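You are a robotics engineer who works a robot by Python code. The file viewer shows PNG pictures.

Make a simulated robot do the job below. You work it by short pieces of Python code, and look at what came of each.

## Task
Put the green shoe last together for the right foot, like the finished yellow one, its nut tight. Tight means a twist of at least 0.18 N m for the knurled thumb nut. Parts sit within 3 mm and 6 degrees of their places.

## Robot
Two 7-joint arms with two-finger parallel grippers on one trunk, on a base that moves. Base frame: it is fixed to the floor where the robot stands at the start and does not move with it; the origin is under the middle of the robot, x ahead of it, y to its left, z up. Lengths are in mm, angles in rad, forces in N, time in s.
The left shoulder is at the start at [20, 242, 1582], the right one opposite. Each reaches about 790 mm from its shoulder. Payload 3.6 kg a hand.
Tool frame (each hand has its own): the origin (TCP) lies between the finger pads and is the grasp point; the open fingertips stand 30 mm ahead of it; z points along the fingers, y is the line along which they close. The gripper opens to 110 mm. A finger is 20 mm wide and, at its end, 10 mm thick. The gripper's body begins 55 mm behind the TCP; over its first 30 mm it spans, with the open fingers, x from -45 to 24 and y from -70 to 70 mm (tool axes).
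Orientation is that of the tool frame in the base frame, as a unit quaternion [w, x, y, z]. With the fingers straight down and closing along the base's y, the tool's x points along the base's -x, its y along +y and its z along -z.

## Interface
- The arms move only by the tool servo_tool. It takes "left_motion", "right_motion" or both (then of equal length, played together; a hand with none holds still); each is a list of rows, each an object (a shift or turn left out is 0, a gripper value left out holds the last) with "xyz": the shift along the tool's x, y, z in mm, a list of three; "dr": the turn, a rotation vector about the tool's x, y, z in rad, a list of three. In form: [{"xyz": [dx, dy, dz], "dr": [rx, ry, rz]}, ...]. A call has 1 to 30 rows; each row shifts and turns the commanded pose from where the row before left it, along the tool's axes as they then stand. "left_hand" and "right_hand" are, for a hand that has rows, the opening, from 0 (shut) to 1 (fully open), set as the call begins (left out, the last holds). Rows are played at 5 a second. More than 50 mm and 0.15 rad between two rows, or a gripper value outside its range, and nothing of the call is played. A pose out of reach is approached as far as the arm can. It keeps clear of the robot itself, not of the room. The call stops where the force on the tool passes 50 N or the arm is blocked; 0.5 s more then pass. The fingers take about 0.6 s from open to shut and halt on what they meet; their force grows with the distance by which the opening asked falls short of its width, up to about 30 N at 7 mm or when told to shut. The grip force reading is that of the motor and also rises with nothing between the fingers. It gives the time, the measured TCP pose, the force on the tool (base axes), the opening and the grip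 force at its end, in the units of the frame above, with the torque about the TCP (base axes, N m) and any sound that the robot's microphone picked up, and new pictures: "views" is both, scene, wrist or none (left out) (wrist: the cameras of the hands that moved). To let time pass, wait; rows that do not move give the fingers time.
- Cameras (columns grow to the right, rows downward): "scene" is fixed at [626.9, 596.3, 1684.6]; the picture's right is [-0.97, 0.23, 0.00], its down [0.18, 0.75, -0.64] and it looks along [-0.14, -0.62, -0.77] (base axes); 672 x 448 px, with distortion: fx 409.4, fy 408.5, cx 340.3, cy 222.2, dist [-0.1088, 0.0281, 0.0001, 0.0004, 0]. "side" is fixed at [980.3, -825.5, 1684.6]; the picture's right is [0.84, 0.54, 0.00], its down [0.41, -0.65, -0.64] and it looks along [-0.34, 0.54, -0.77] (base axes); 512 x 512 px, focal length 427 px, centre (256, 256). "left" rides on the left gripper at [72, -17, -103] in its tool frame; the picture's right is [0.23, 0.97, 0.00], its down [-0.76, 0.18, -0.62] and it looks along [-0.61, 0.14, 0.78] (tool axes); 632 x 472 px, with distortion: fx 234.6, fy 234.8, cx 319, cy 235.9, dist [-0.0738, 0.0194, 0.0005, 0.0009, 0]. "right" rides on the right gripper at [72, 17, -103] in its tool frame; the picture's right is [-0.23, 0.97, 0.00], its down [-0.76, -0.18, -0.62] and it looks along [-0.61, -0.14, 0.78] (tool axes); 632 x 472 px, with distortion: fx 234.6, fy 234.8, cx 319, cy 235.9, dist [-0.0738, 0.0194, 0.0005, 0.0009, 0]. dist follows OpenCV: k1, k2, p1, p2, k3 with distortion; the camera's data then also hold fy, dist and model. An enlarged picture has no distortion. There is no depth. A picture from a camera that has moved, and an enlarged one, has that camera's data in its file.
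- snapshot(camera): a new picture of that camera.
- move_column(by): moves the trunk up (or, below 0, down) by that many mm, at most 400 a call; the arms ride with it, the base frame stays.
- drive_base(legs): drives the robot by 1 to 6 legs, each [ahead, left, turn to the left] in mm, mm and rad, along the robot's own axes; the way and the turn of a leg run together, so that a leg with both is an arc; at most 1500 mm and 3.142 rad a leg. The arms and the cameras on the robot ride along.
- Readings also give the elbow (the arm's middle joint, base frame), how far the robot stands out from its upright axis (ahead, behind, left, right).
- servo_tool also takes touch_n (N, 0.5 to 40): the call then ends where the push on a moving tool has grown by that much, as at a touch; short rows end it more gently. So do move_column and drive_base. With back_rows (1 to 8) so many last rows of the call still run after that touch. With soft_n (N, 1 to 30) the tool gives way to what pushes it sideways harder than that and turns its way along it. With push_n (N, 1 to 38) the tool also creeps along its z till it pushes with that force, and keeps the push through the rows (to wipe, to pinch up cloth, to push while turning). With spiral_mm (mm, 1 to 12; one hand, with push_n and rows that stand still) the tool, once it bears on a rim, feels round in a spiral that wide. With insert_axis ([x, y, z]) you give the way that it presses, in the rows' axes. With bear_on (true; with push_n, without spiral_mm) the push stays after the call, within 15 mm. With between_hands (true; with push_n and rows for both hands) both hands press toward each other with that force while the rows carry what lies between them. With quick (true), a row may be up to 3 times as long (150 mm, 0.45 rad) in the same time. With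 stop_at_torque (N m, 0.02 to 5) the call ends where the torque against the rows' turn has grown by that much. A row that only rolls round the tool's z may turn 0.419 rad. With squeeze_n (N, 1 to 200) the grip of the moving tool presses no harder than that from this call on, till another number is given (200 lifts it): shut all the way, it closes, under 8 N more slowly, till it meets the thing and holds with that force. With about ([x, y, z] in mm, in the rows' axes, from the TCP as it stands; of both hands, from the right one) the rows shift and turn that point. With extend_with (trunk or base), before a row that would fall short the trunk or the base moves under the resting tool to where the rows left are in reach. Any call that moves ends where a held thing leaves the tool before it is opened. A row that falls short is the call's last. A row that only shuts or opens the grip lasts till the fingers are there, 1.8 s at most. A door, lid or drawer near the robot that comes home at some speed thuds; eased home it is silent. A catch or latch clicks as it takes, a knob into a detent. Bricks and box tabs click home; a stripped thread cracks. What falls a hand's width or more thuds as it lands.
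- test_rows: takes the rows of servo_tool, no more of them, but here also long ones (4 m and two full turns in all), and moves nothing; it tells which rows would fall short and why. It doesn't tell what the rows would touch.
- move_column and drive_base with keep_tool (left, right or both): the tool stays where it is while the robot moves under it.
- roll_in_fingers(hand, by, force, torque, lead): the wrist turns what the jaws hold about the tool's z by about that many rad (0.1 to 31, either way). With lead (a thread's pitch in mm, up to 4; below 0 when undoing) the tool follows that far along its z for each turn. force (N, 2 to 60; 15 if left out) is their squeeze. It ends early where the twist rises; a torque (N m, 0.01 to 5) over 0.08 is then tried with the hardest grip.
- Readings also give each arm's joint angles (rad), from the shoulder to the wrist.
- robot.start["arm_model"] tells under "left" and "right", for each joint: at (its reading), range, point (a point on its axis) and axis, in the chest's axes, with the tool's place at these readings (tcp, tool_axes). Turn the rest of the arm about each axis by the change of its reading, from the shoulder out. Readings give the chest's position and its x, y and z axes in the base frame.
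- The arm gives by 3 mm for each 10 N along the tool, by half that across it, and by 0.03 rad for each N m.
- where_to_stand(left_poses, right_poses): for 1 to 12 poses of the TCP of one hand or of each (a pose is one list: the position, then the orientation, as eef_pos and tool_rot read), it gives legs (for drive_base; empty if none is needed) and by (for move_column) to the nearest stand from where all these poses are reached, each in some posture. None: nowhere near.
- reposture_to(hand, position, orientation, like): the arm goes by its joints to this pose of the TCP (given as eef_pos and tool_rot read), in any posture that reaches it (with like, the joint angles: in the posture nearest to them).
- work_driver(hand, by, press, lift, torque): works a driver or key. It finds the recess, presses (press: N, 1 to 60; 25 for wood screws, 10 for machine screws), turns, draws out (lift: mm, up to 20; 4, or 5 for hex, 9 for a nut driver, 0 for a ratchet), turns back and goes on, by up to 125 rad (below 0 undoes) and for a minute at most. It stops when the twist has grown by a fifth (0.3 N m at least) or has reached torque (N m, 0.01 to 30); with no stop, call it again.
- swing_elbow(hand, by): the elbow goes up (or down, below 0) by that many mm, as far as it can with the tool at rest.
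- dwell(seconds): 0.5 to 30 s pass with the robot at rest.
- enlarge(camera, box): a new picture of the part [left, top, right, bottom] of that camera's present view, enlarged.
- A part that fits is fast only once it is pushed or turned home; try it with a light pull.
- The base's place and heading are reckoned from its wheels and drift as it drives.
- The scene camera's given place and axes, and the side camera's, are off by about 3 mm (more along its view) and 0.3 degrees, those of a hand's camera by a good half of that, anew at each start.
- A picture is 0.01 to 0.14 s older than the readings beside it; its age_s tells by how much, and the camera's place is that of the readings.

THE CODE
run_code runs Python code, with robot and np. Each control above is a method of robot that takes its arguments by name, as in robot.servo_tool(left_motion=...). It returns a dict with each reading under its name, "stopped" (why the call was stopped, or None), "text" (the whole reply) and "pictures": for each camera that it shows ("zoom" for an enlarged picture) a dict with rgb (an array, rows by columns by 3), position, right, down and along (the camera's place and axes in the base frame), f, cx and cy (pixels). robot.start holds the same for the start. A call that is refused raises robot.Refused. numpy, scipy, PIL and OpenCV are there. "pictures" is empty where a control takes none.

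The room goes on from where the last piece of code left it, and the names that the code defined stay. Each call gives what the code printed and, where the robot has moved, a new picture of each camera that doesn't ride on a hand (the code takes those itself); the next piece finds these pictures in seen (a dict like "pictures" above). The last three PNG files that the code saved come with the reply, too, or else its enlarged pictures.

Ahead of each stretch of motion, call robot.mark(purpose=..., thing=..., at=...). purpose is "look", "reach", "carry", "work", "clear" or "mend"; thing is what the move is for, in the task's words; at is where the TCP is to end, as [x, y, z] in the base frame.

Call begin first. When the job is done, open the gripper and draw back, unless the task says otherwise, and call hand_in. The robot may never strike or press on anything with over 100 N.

Request:
begin()

```text
The code runs in /workdir/runs/start0.
time_s: 0.0
left_eef_pos: [345.8, 39.2, 1104.0]
left_tool_rot: [0.0, 0.0, 1.0, 0.0]
left_wrist_force: [-0.6, 1.1, -0.1]
left_ft_torque: [0.0, 0.01, -0.02]
left_opening: 109.8
left_grip_force: 0.1
left_joint angles: [0.208, -0.063, -0.602, 1.501, 0.789, -2.112, 1.335]
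left_elbow: [110.3, 203.4, 1281.6]
right_eef_pos: [436.2, -366.7, 1154.3]
right_tool_rot: [0.0, 0.0, 1.0, 0.0]
right_wrist_force: [-0.4, 0.0, 0.6]
right_ft_torque: [0.0, 0.04, 0.03]
right_opening: 109.7
right_grip_force: 0.0
right_joint angles: [0.784, 0.895, -1.148, 1.415, 1.583, -1.531, 0.927]
right_elbow: [181.0, -470.5, 1439.8]
trunk travel left (down, up): [-695.0, 68.0]
robot x, y, heading: [-0.3, -0.4, 0.008]
stands out: [495.0, 270.0, 302.0, 541.0]
chest position: [0.5, 0.5, 1582.1]
chest axes: [[1.0, 0.0, -0.0016], [0.0, 1.0, 0.0002], [0.0016, -0.0002, 1.0]]
at 0 s; pictures: scene, side
```

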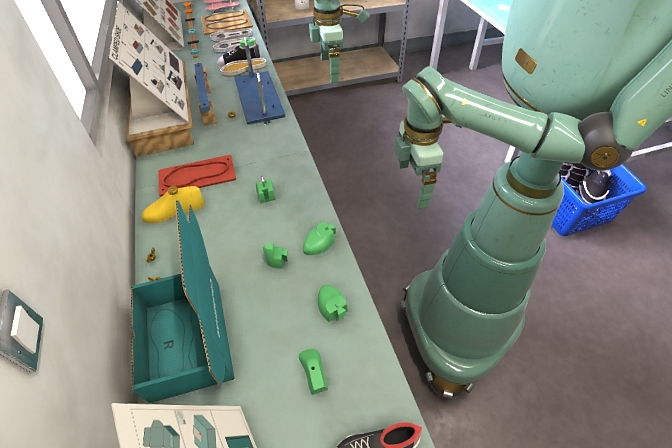

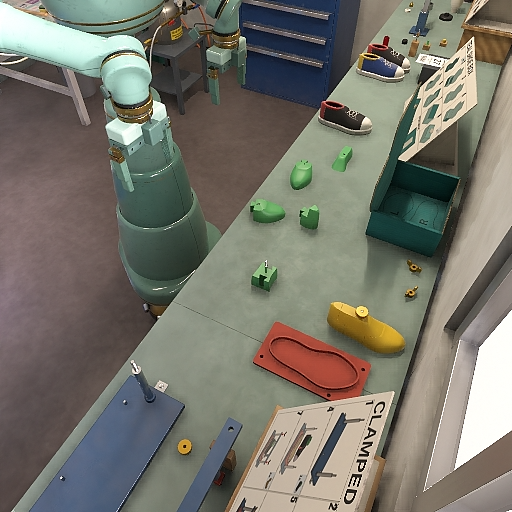

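```python
from PIL import Image
import cv2, json
print(robot.start.keys())
for k,v in robot.start['pictures'].items(): print(k,{a:b for a,b in v.items() if a!='rgb'})
def sv(p,name): Image.fromarray(np.asarray(p['rgb']).astype('uint8')).save(name)
r=robot.enlarge(camera='scene',box=[220,160,400,280]); z1=r['pictures']['zoom']; sv(z1,'a.png'); print({a:b for a,b in z1.items() if a!='rgb'}, z1['rgb'].shape)
r=robot.enlarge(camera='scene',box=[240,275,420,405]); z2=r['pictures']['zoom']; sv(z2,'b.png')
r=robot.enlarge(camera='scene',box=[110,140,290,300]); z3=r['pictures']['zoom']; sv(z3,'c.png')
print(robot.start['arm_model'])
```

```text
dict_keys(['stopped', 'text', 'time_s', 'left_eef_pos', 'left_tool_rot', 'left_wrist_force', 'left_ft_torque', 'left_opening', 'left_grip_force', 'left_joint angles', 'left_elbow', 'right_eef_pos', 'right_tool_rot', 'right_wrist_force', 'right_ft_torque', 'right_opening', 'right_grip_force', 'right_joint angles', 'right_elbow', 'trunk travel left (down, up)', 'robot x, y, heading', 'stands out', 'chest position', 'chest axes', 'pictures', 'arm_model'])
scene {'position': array([ 626.9,  596.3, 1684.6]), 'right': array([-0.9738,  0.2273,  0.    ]), 'down': array([ 0.1751,  0.7502, -0.6376]), 'along': array([-0.1449, -0.6209, -0.7704]), 'f': 409.4, 'cx': 340.3, 'cy': 222.2, 'fy': 408.5, 'dist': array([-1.088e-01,  2.810e-02,  1.000e-04,  4.000e-04,  0.000e+00]), 'model': 'radial', 'age_s': 0.024}
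right {'position': array([ 365. , -350. , 1257.9]), 'right': array([ 0.2269,  0.9739, -0.001 ]), 'down': array([ 0.7624, -0.1769,  0.6225]), 'along': array([ 0.606 , -0.142 , -0.7827]), 'f': 234.6, 'cx': 319.0, 'cy': 235.9, 'fy': 234.8, 'dist': array([-0.0738,  0.0194,  0.0005,  0.0009,  0.    ]), 'model': 'radial', 'age_s': 0.04}
left {'position': array([ 273.2,   23.3, 1205.8]), 'right': array([-2.278e-01,  9.738e-01,  5.000e-04]), 'down': array([0.7616, 0.1778, 0.6232]), 'along': array([ 0.6068,  0.1423, -0.7821]), 'f': 234.6, 'cx': 319.0, 'cy': 235.9, 'fy': 234.8, 'dist': array([-0.0738,  0.0194,  0.0005,  0.0009,  0.    ]), 'model': 'radial', 'age_s': 0.031}
side {'position': array([ 980.3, -825.5, 1684.6]), 'right': array([0.8448, 0.5351, 0.    ]), 'down': array([ 0.4132, -0.6523, -0.6355]), 'along': array([-0.3401,  0.5368, -0.7721]), 'f': 427.4, 'cx': 256.0, 'cy': 256.0, 'age_s': 0.055}
{'position': array([ 626.9,  596.3, 1684.6]), 'right': array([-0.9738,  0.2273,  0.    ]), 'down': array([ 0.1751,  0.7502, -0.6376]), 'along': array([-0.1449, -0.6209, -0.7704]), 'f': 1506.5, 'cx': 449.7, 'cy': 232.1, 'age_s': 0.024} (448, 672, 3)
{'left': {'at': [0.20804, -0.06353, -0.60284, 1.50046, 0.78889, -2.11098, 1.33535], 'range': [[-1.15192, 2.96706], [-0.40143, 2.56563], [-2.56563, 2.56563], [0.03491, 2.51327], [-2.86234, 2.86234], [-2.86234, 2.86234], [-3.00197, 3.00197]], 'point': [[19.5, 174.0, 0.2], [19.5, 242.0, 0.2], [38.8, 236.0, -91.2], [107.2, 205.6, -298.4], [186.3, 152.5, -314.7], [345.1, 41.1, -287.9], [345.2, 41.1, -342.9]], 'axis': [[0.0, -1.0, 0.0002], [0.9784, 0.0, 0.2068], [-0.2064, 0.0636, 0.9764], [-0.5655, -0.8221, -0.066], [-0.811, 0.5689, -0.1365], [-0.8427, -0.2025, 0.4988], [-0.0015, -0.0004, 1.0]], 'slides': [False, False, False, False, False, False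, False], 'tcp': [345.4, 41.2, -477.9], 'tool_axes': [[-1.0, -0.0004, -0.0015], [-0.0004, 1.0, 0.0004], [0.0015, 0.0004, -1.0]]}, 'right': {'at': [0.78418, 0.89553, -1.14773, 1.41529, 1.58284, -1.52996, 0.92607], 'range': [[-1.15192, 2.96706], [-0.40143, 2.56563], [-2.56563, 2.56563], [0.03491, 2.51327], [-2.86234, 2.86234], [-2.86234, 2.86234], [-3.00197, 3.00197]], 'point': [[19.5, -173.4, 0.3], [19.5, -241.4, 0.3], [60.8, -314.5, -41.1], [180.4, -468.4, -143.9], [268.1, -452.7, -181.5], [435.0, -366.1, -236.3], [435.1, -366.1, -291.3]], 'axis': [[0.0, -1.0, 0.0002], [-0.7077, -0.0001, -0.7065], [0.4416, -0.7807, -0.4423], [0.419, -0.2564, 0.871], [0.8522, 0.4422, -0.2798], [0.6933, -0.5204, -0.4986], [0.0016, -0.0008, -1.0]], 'slides': [False, False, False, False, False, False, False], 'tcp': [435.3, -366.2, -426.3], 'tool_axes': [[-1.0, -0.0006, -0.0016], [-0.0006, 1.0, -0.0008], [0.0016, -0.0008, -1.0]]}}
at 0 s; pictures: a.png, b.png, c.png
```

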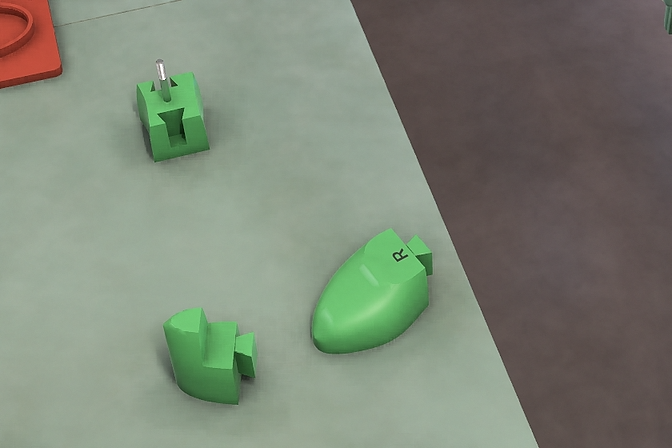

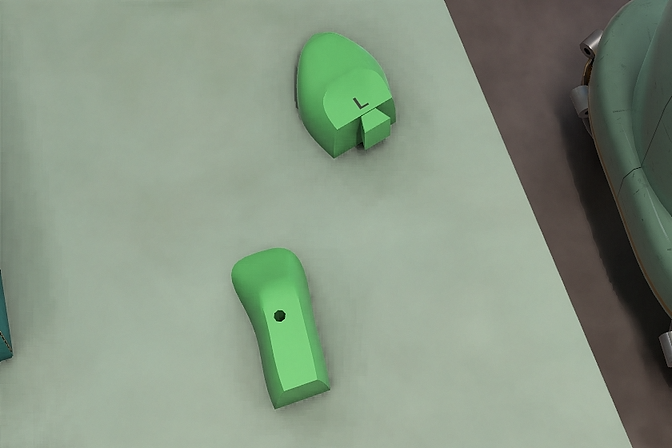

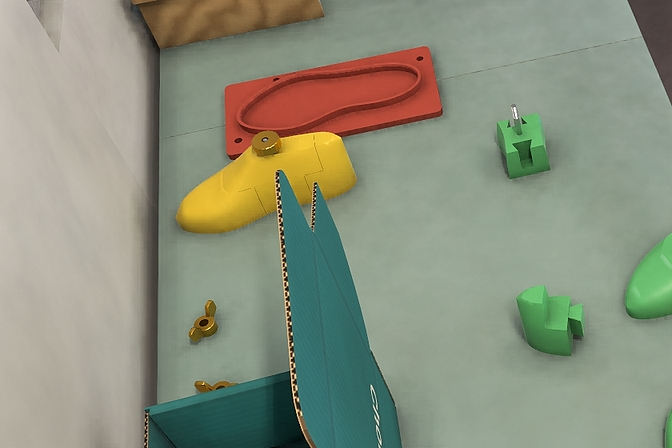

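```python
Z={}
def zoom(cam,box,name):
    r=robot.enlarge(camera=cam,box=box); p=r['pictures']['zoom']; Z[name]=p; sv(p,name+'.png'); return p
zoom('side',[315,245,435,365],'s_y')
zoom('side',[235,190,345,300],'s_g')
zoom('side',[110,350,270,510],'s_n')
```

```text
at 0 s; pictures: s_y.png, s_g.png, s_n.png
```

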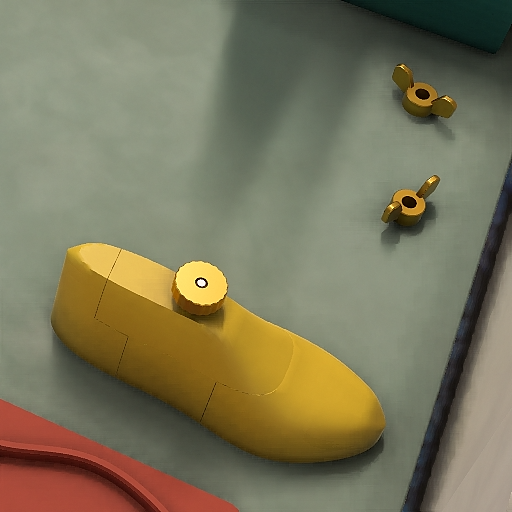

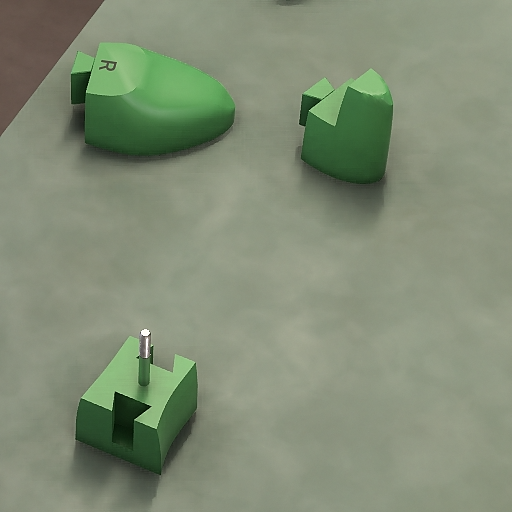

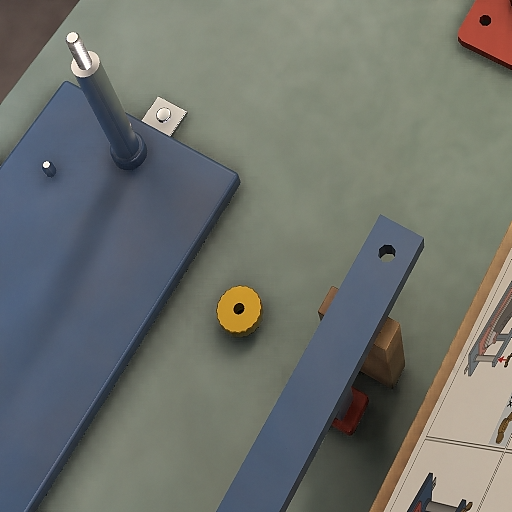

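```python
sv(robot.start['pictures']['left'],'l.png'); sv(robot.start['pictures']['right'],'r.png')
zoom('side',[340,0,512,172],'s_far')
```

```text
at 0 s; pictures: l.png, r.png, s_far.png
```

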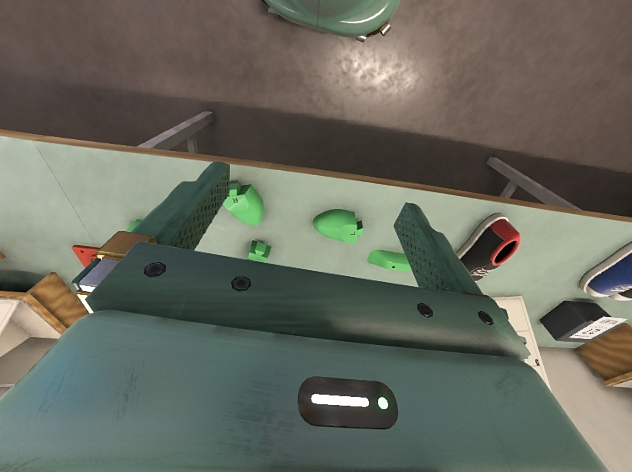

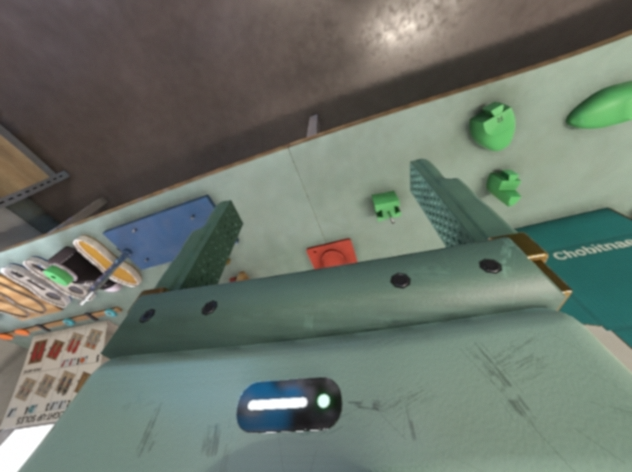

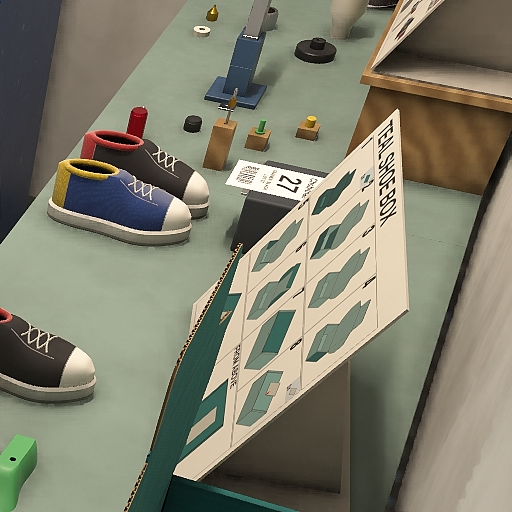

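```python
def up(name,s=2):
    im=Image.fromarray(Z[name]['rgb']); im.resize((im.width*s,im.height*s),Image.LANCZOS).save(name+'.png')
zoom('scene',[235,168,295,208],'mid_sc'); 
zoom('side',[243,253,287,297],'mid_si');
zoom('right',[355,183,419,231],'mid_r');
for n in ['mid_sc','mid_si','mid_r']: print(n,{a:b for a,b in Z[n].items() if a!='rgb'},Z[n]['rgb'].shape); up(n)
```

```text
mid_sc {'position': array([ 626.9,  596.3, 1684.6]), 'right': array([-0.9738,  0.2273,  0.    ]), 'down': array([ 0.1751,  0.7502, -0.6376]), 'along': array([-0.1449, -0.6209, -0.7704]), 'f': 4519.4, 'cx': 1173.2, 'cy': 604.8, 'age_s': 0.024} (448, 672, 3)
mid_si {'position': array([ 980.3, -825.5, 1684.6]), 'right': array([0.8448, 0.5351, 0.    ]), 'down': array([ 0.4132, -0.6523, -0.6355]), 'along': array([-0.3401,  0.5368, -0.7721]), 'f': 4973.9, 'cx': 151.3, 'cy': 34.9, 'age_s': 0.055} (512, 512, 3)
mid_r {'position': array([ 365. , -350. , 1257.9]), 'right': array([ 0.2269,  0.9739, -0.001 ]), 'down': array([ 0.7624, -0.1769,  0.6225]), 'along': array([ 0.606 , -0.142 , -0.7827]), 'f': 2261.6, 'cx': -347.3, 'cy': 518.8, 'age_s': 0.04} (472, 632, 3)
at 0 s; pictures: mid_sc.png, mid_si.png, mid_r.png
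```

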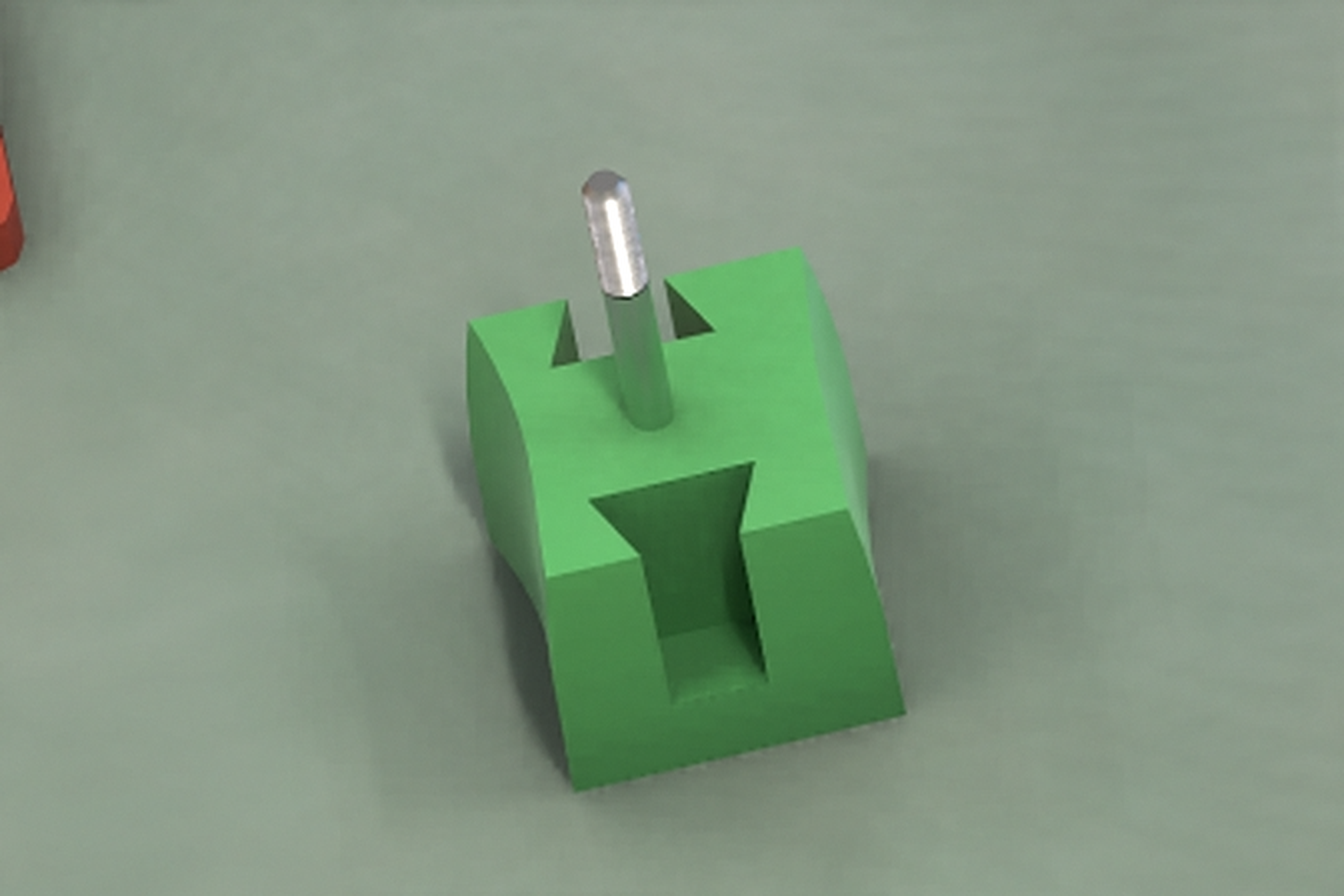

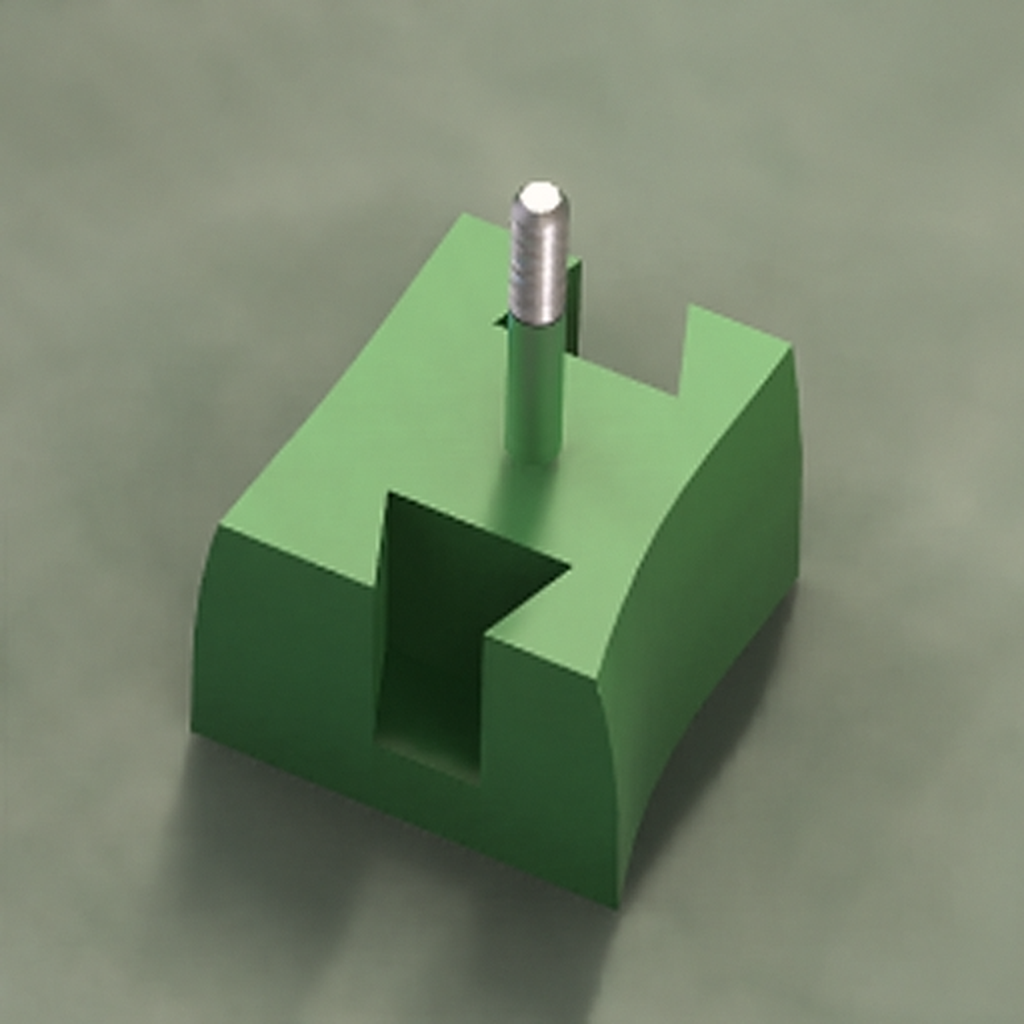

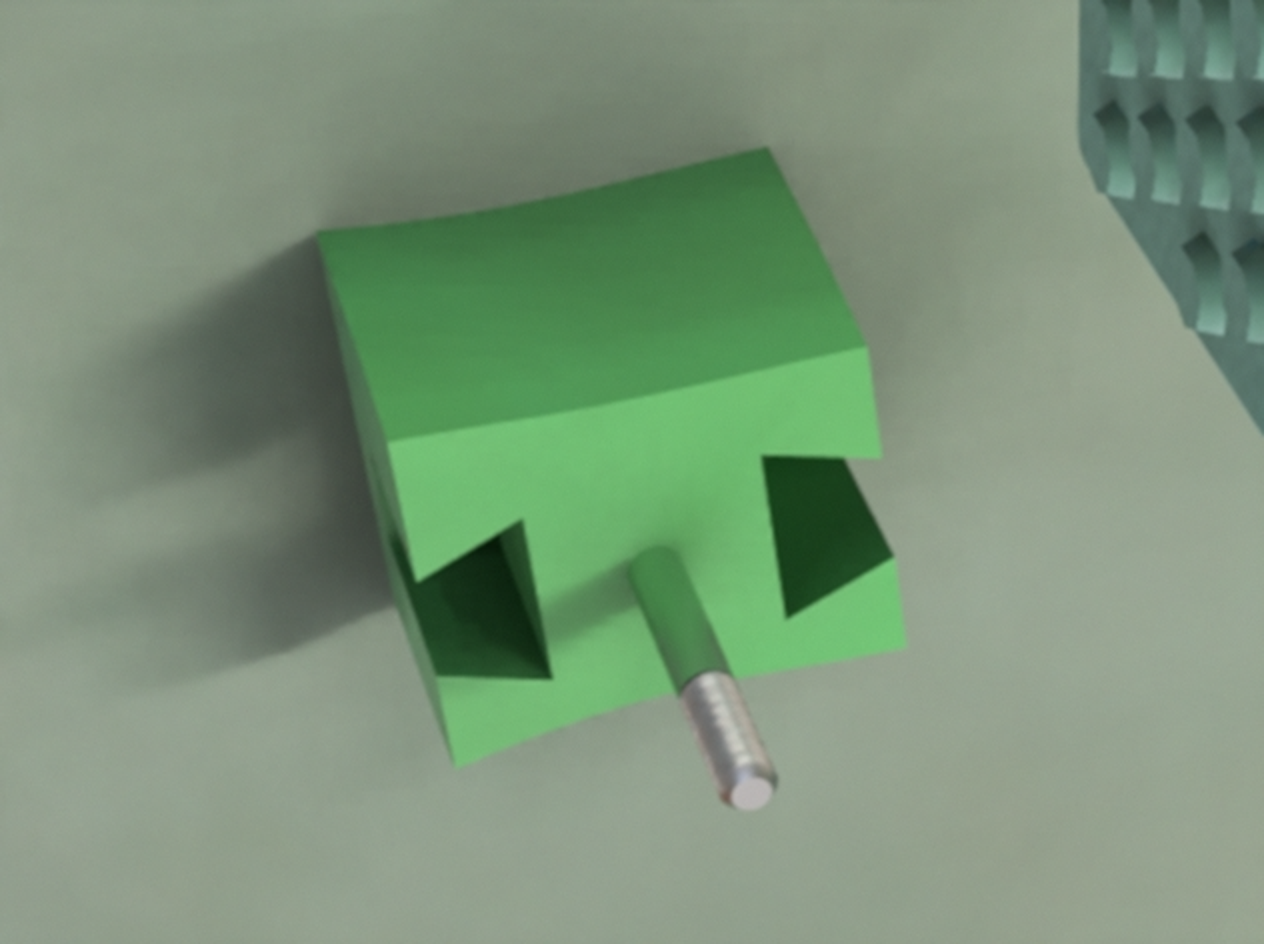

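```python
zoom('scene',[290,218,350,258],'toe_sc'); 
zoom('side',[245,188,289,232],'toe_si');
zoom('right',[454,97,534,157],'toe_r');
for n in ['toe_sc','toe_si','toe_r']: up(n)
```

```text
at 0 s; pictures: toe_sc.png, toe_si.png, toe_r.png
```

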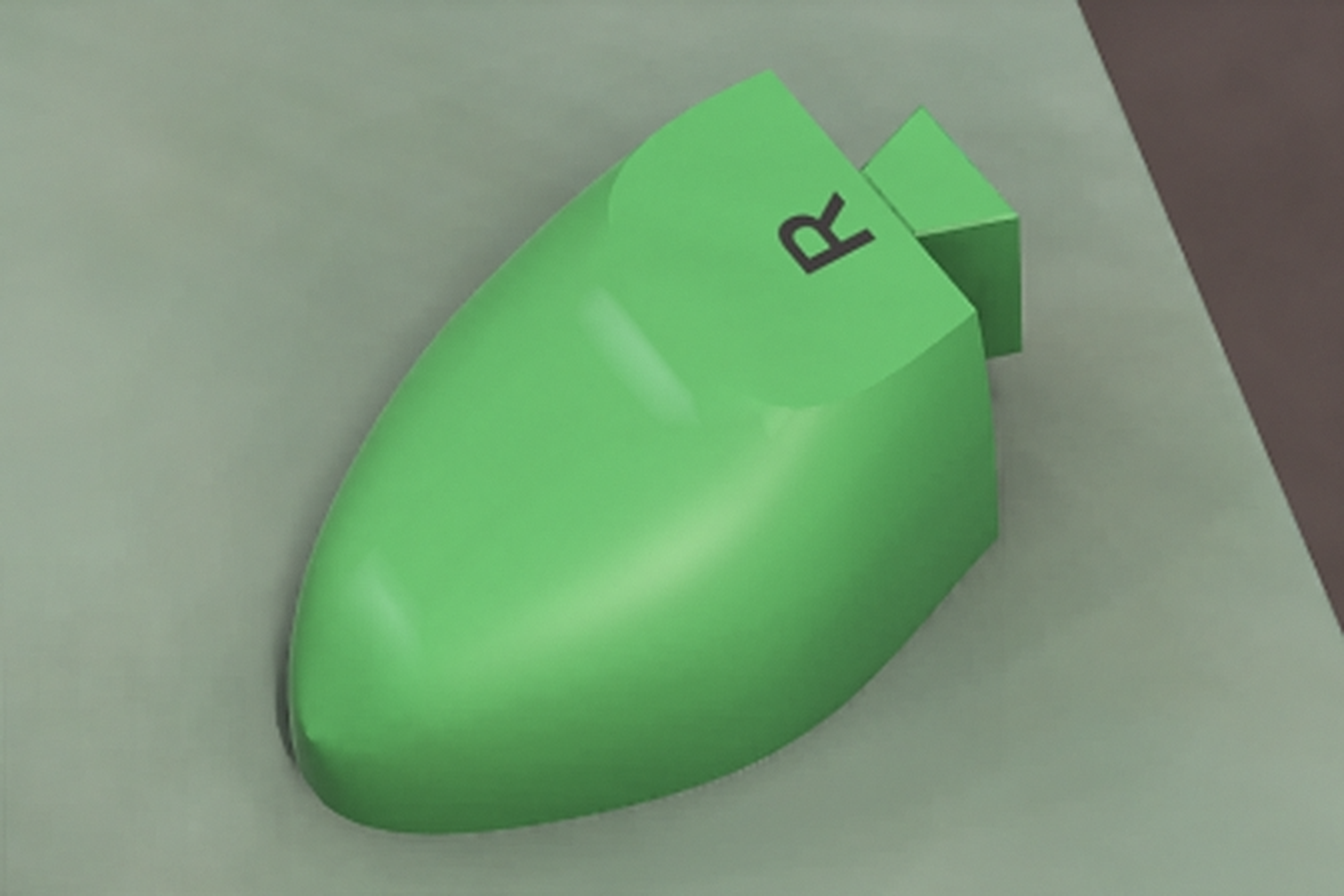

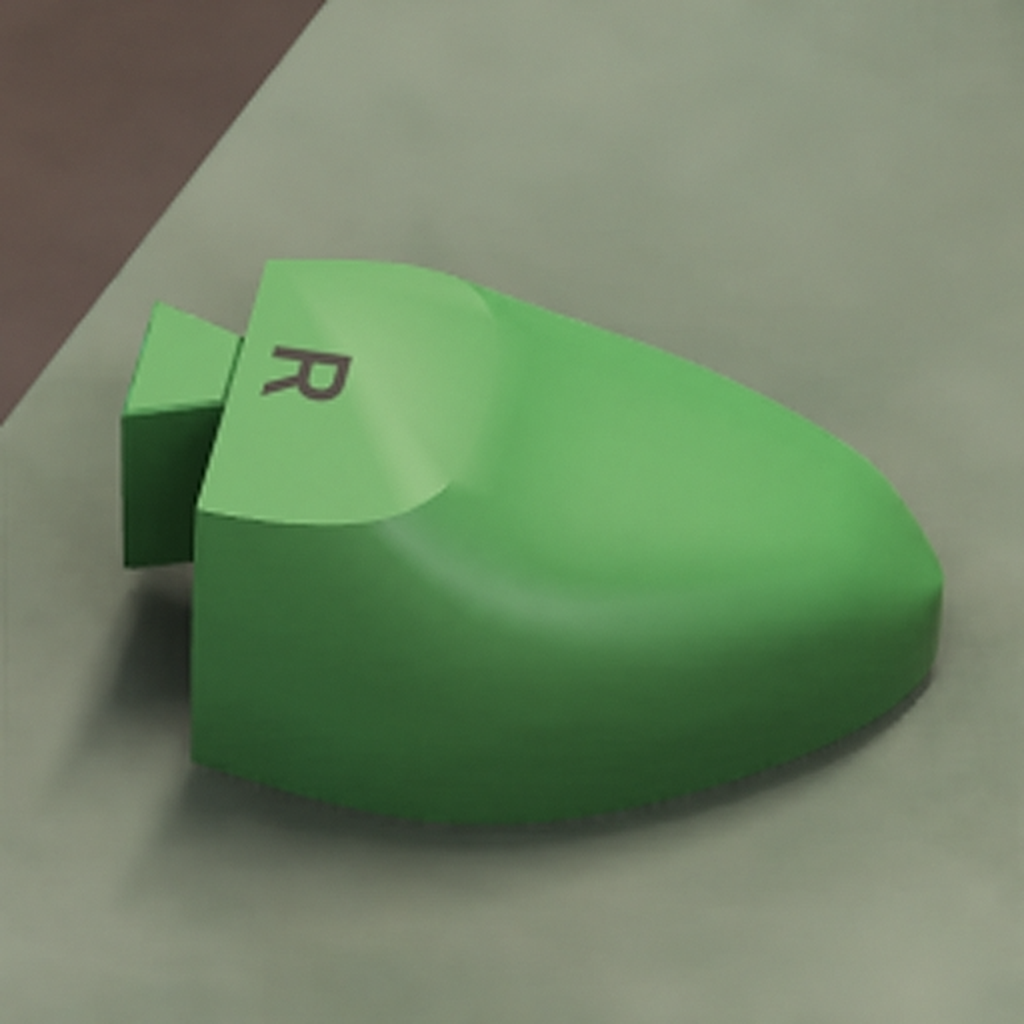

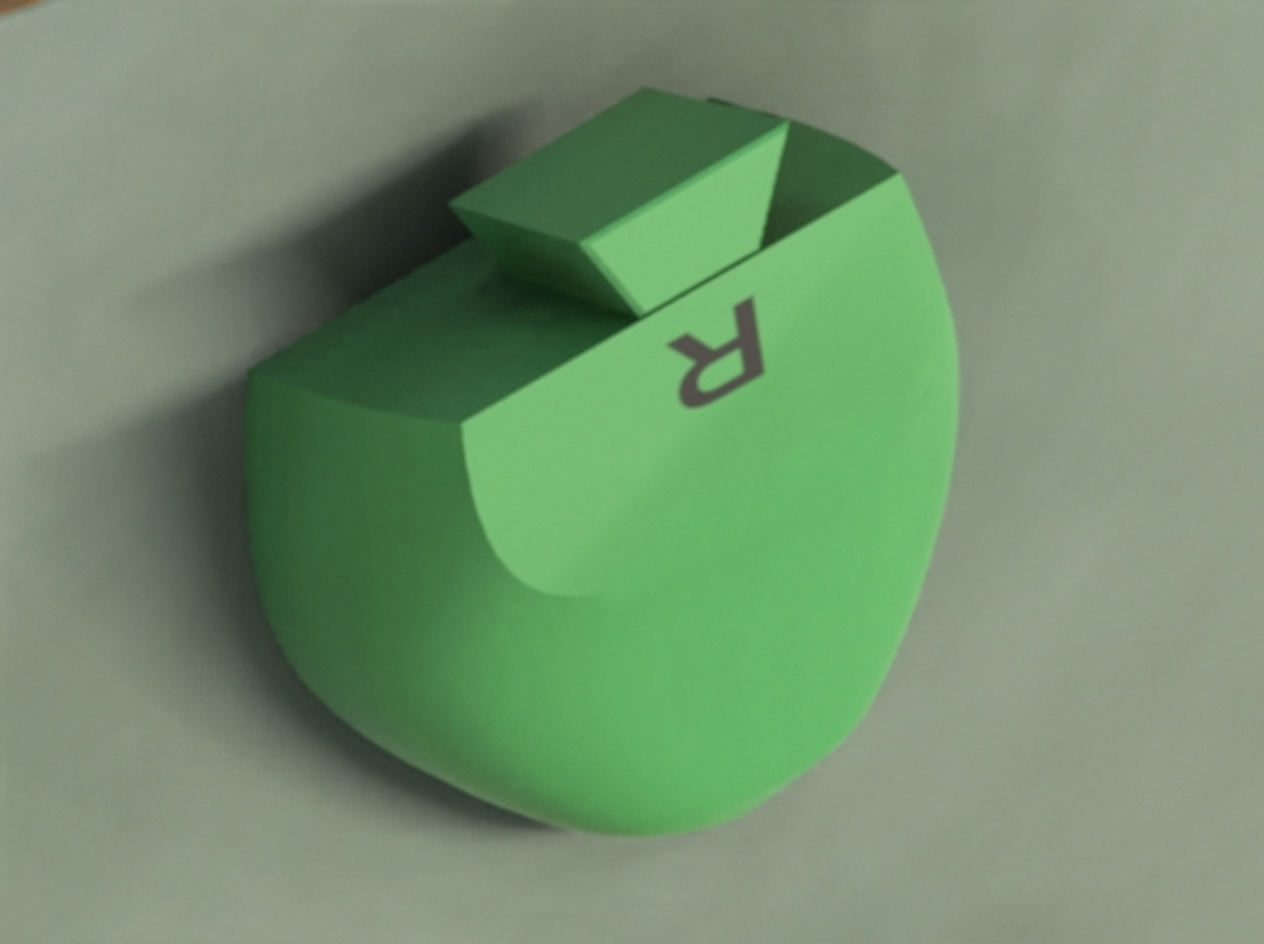

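```python
zoom('scene',[246,235,306,275],'heel_sc'); 
zoom('side',[288,195,332,239],'heel_si');
zoom('right',[472,163,536,211],'heel_r');
for n in ['heel_sc','heel_si','heel_r']: up(n)
```

```text
at 0 s; pictures: heel_sc.png, heel_si.png, heel_r.png
```

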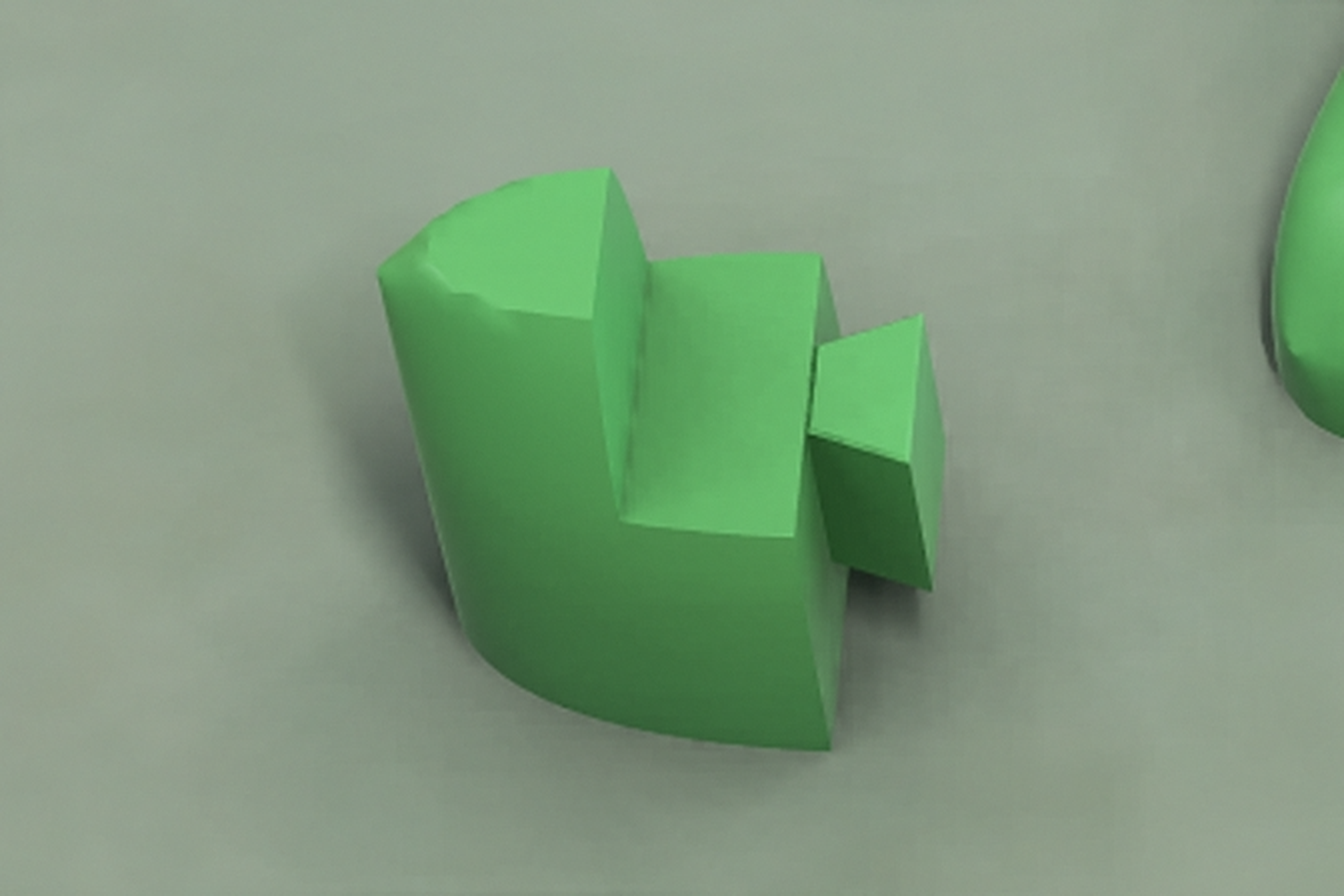

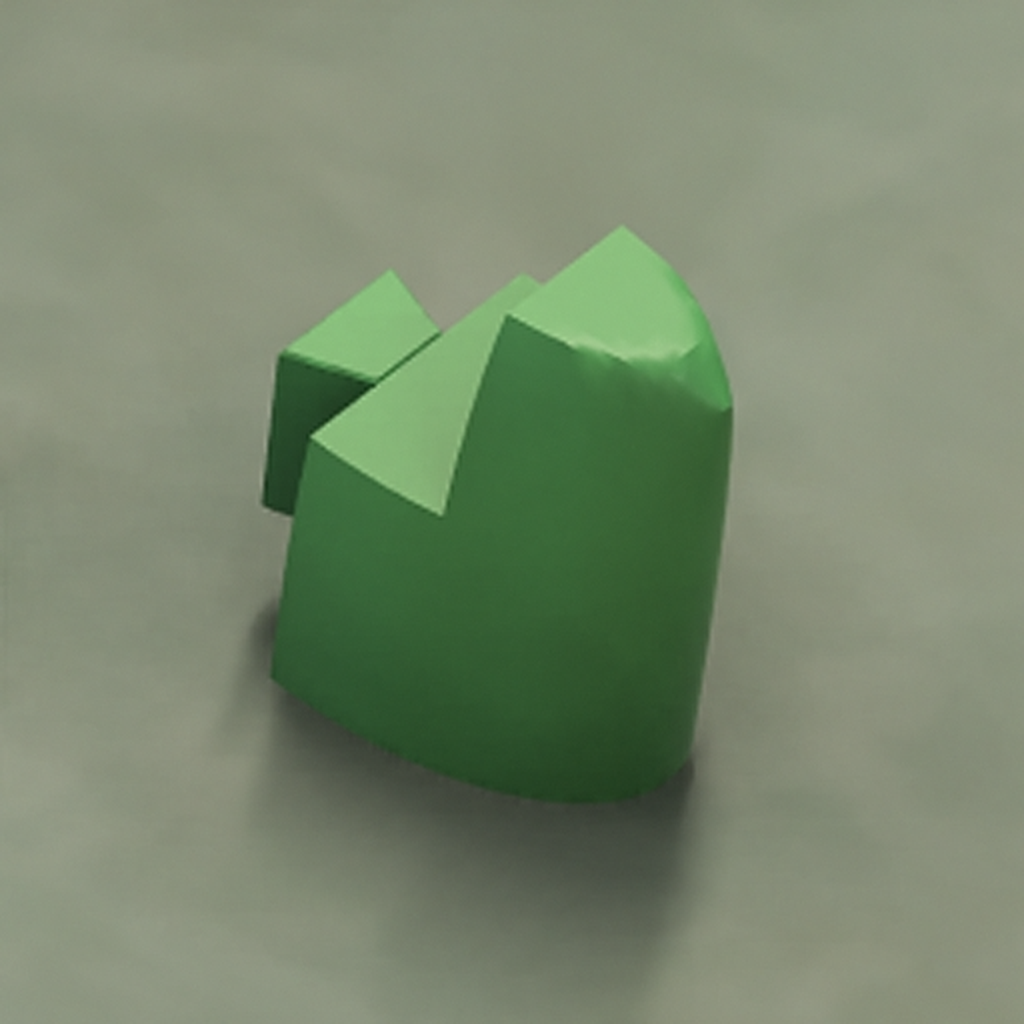

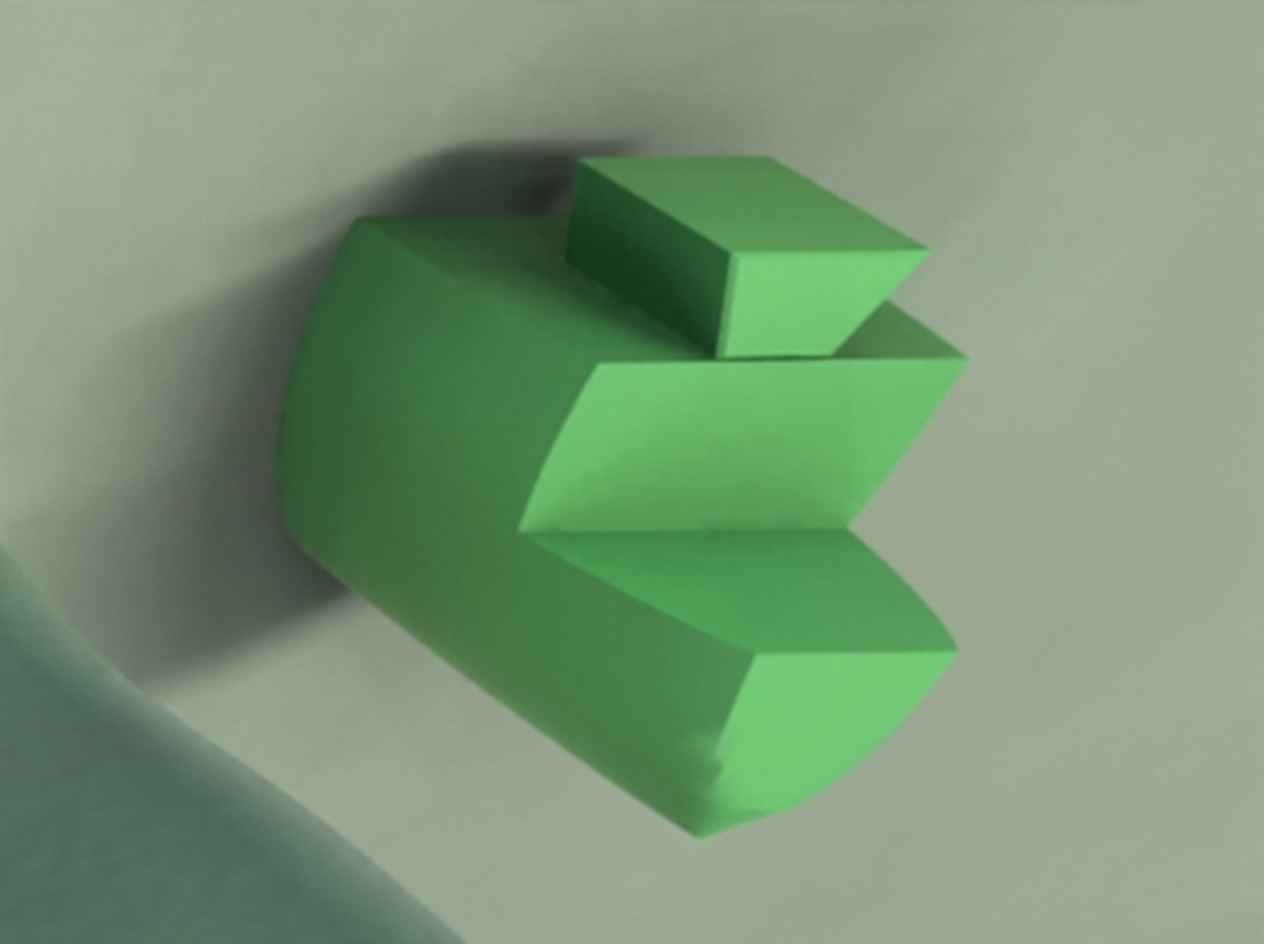

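```python
zoom('scene',[272,343,356,399],'cov_sc'); 
zoom('side',[321,137,365,181],'cov_si');
zoom('left',[360,237,424,285],'cov_l');
for n in ['cov_sc','cov_si','cov_l']: up(n)
```

```text
at 0 s; pictures: cov_sc.png, cov_si.png, cov_l.png
```

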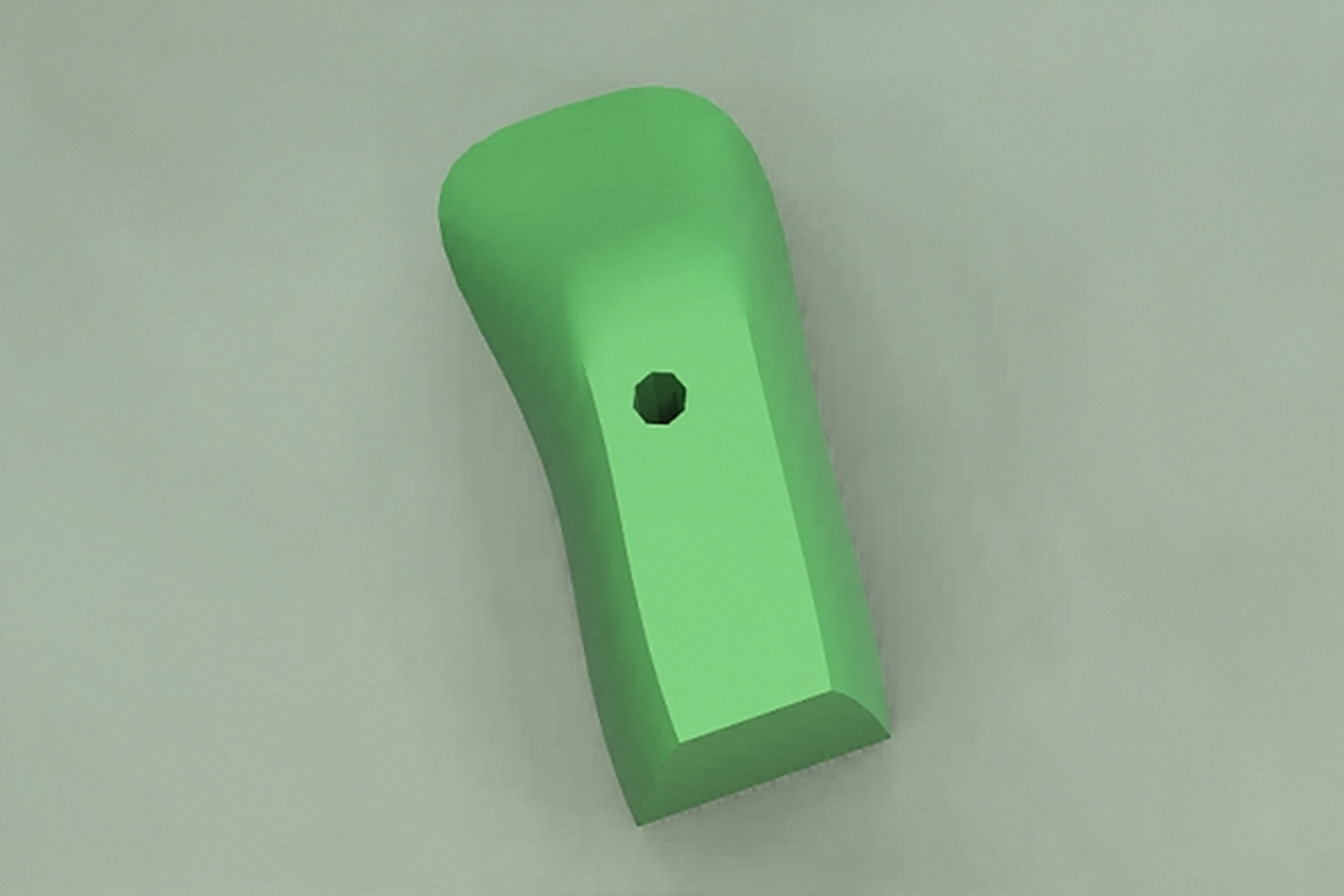

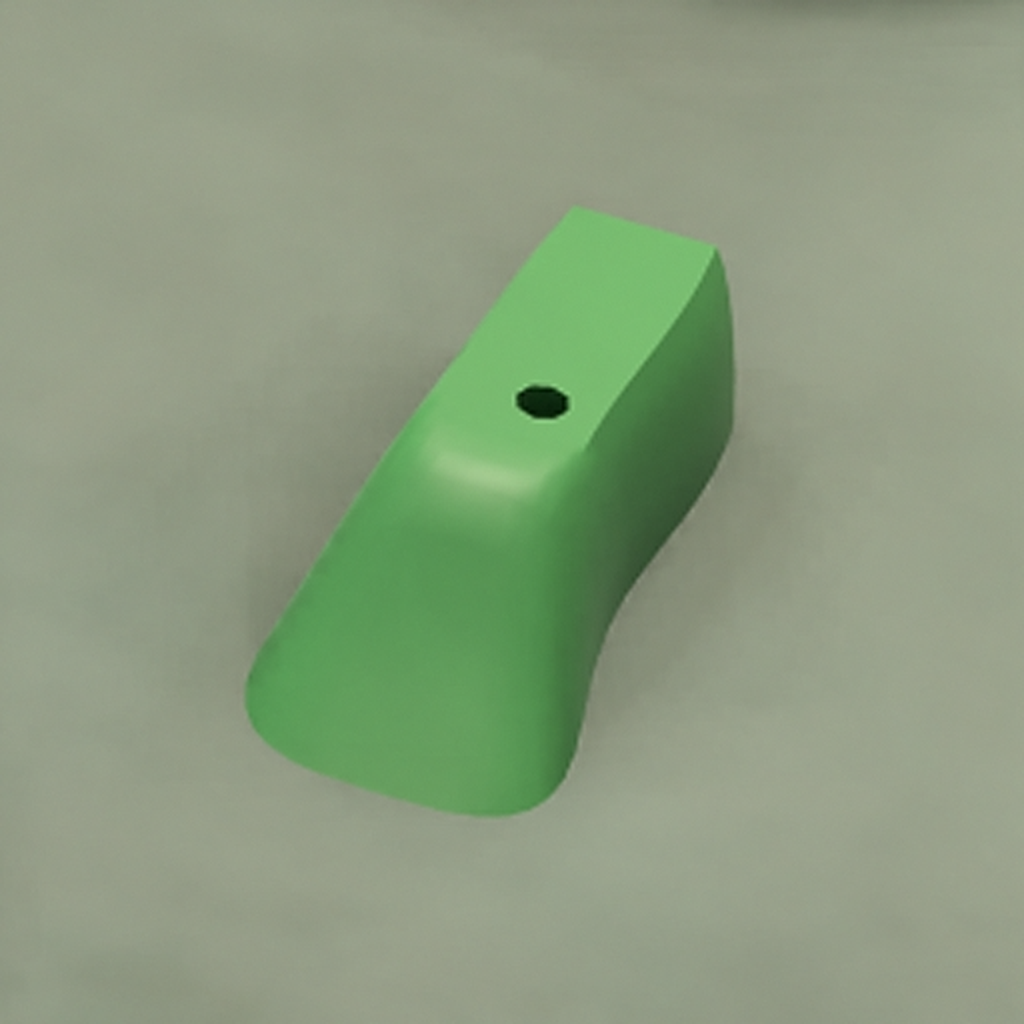

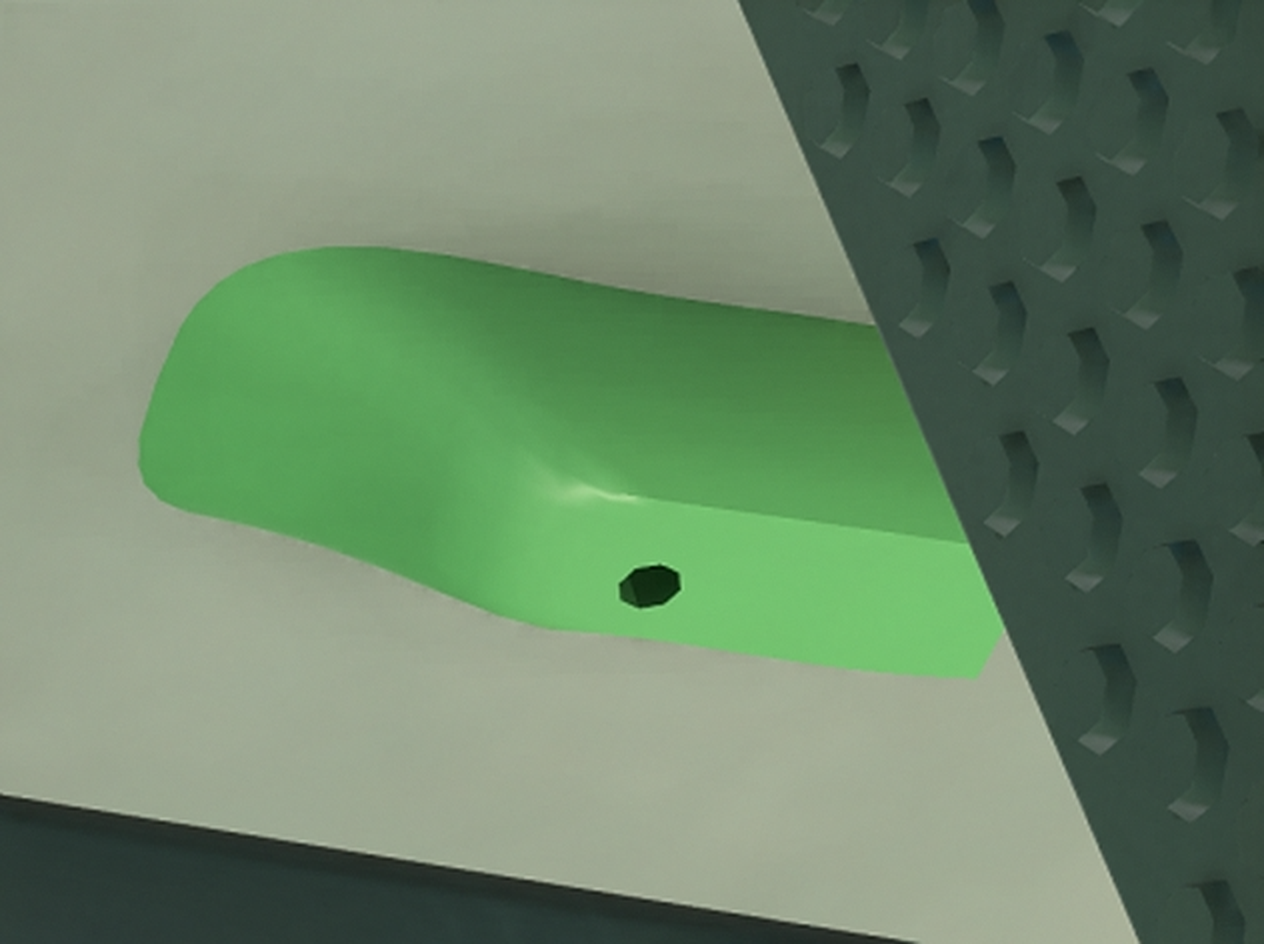

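```python
zoom('scene',[135,178,213,230],'yel_sc'); 
zoom('side',[323,286,409,372],'yel_si');
zoom('left',[190,175,310,265],'th_l');
for n in ['yel_sc','yel_si','th_l']: up(n)
```

```text
at 0 s; pictures: yel_sc.png, yel_si.png, th_l.png
```

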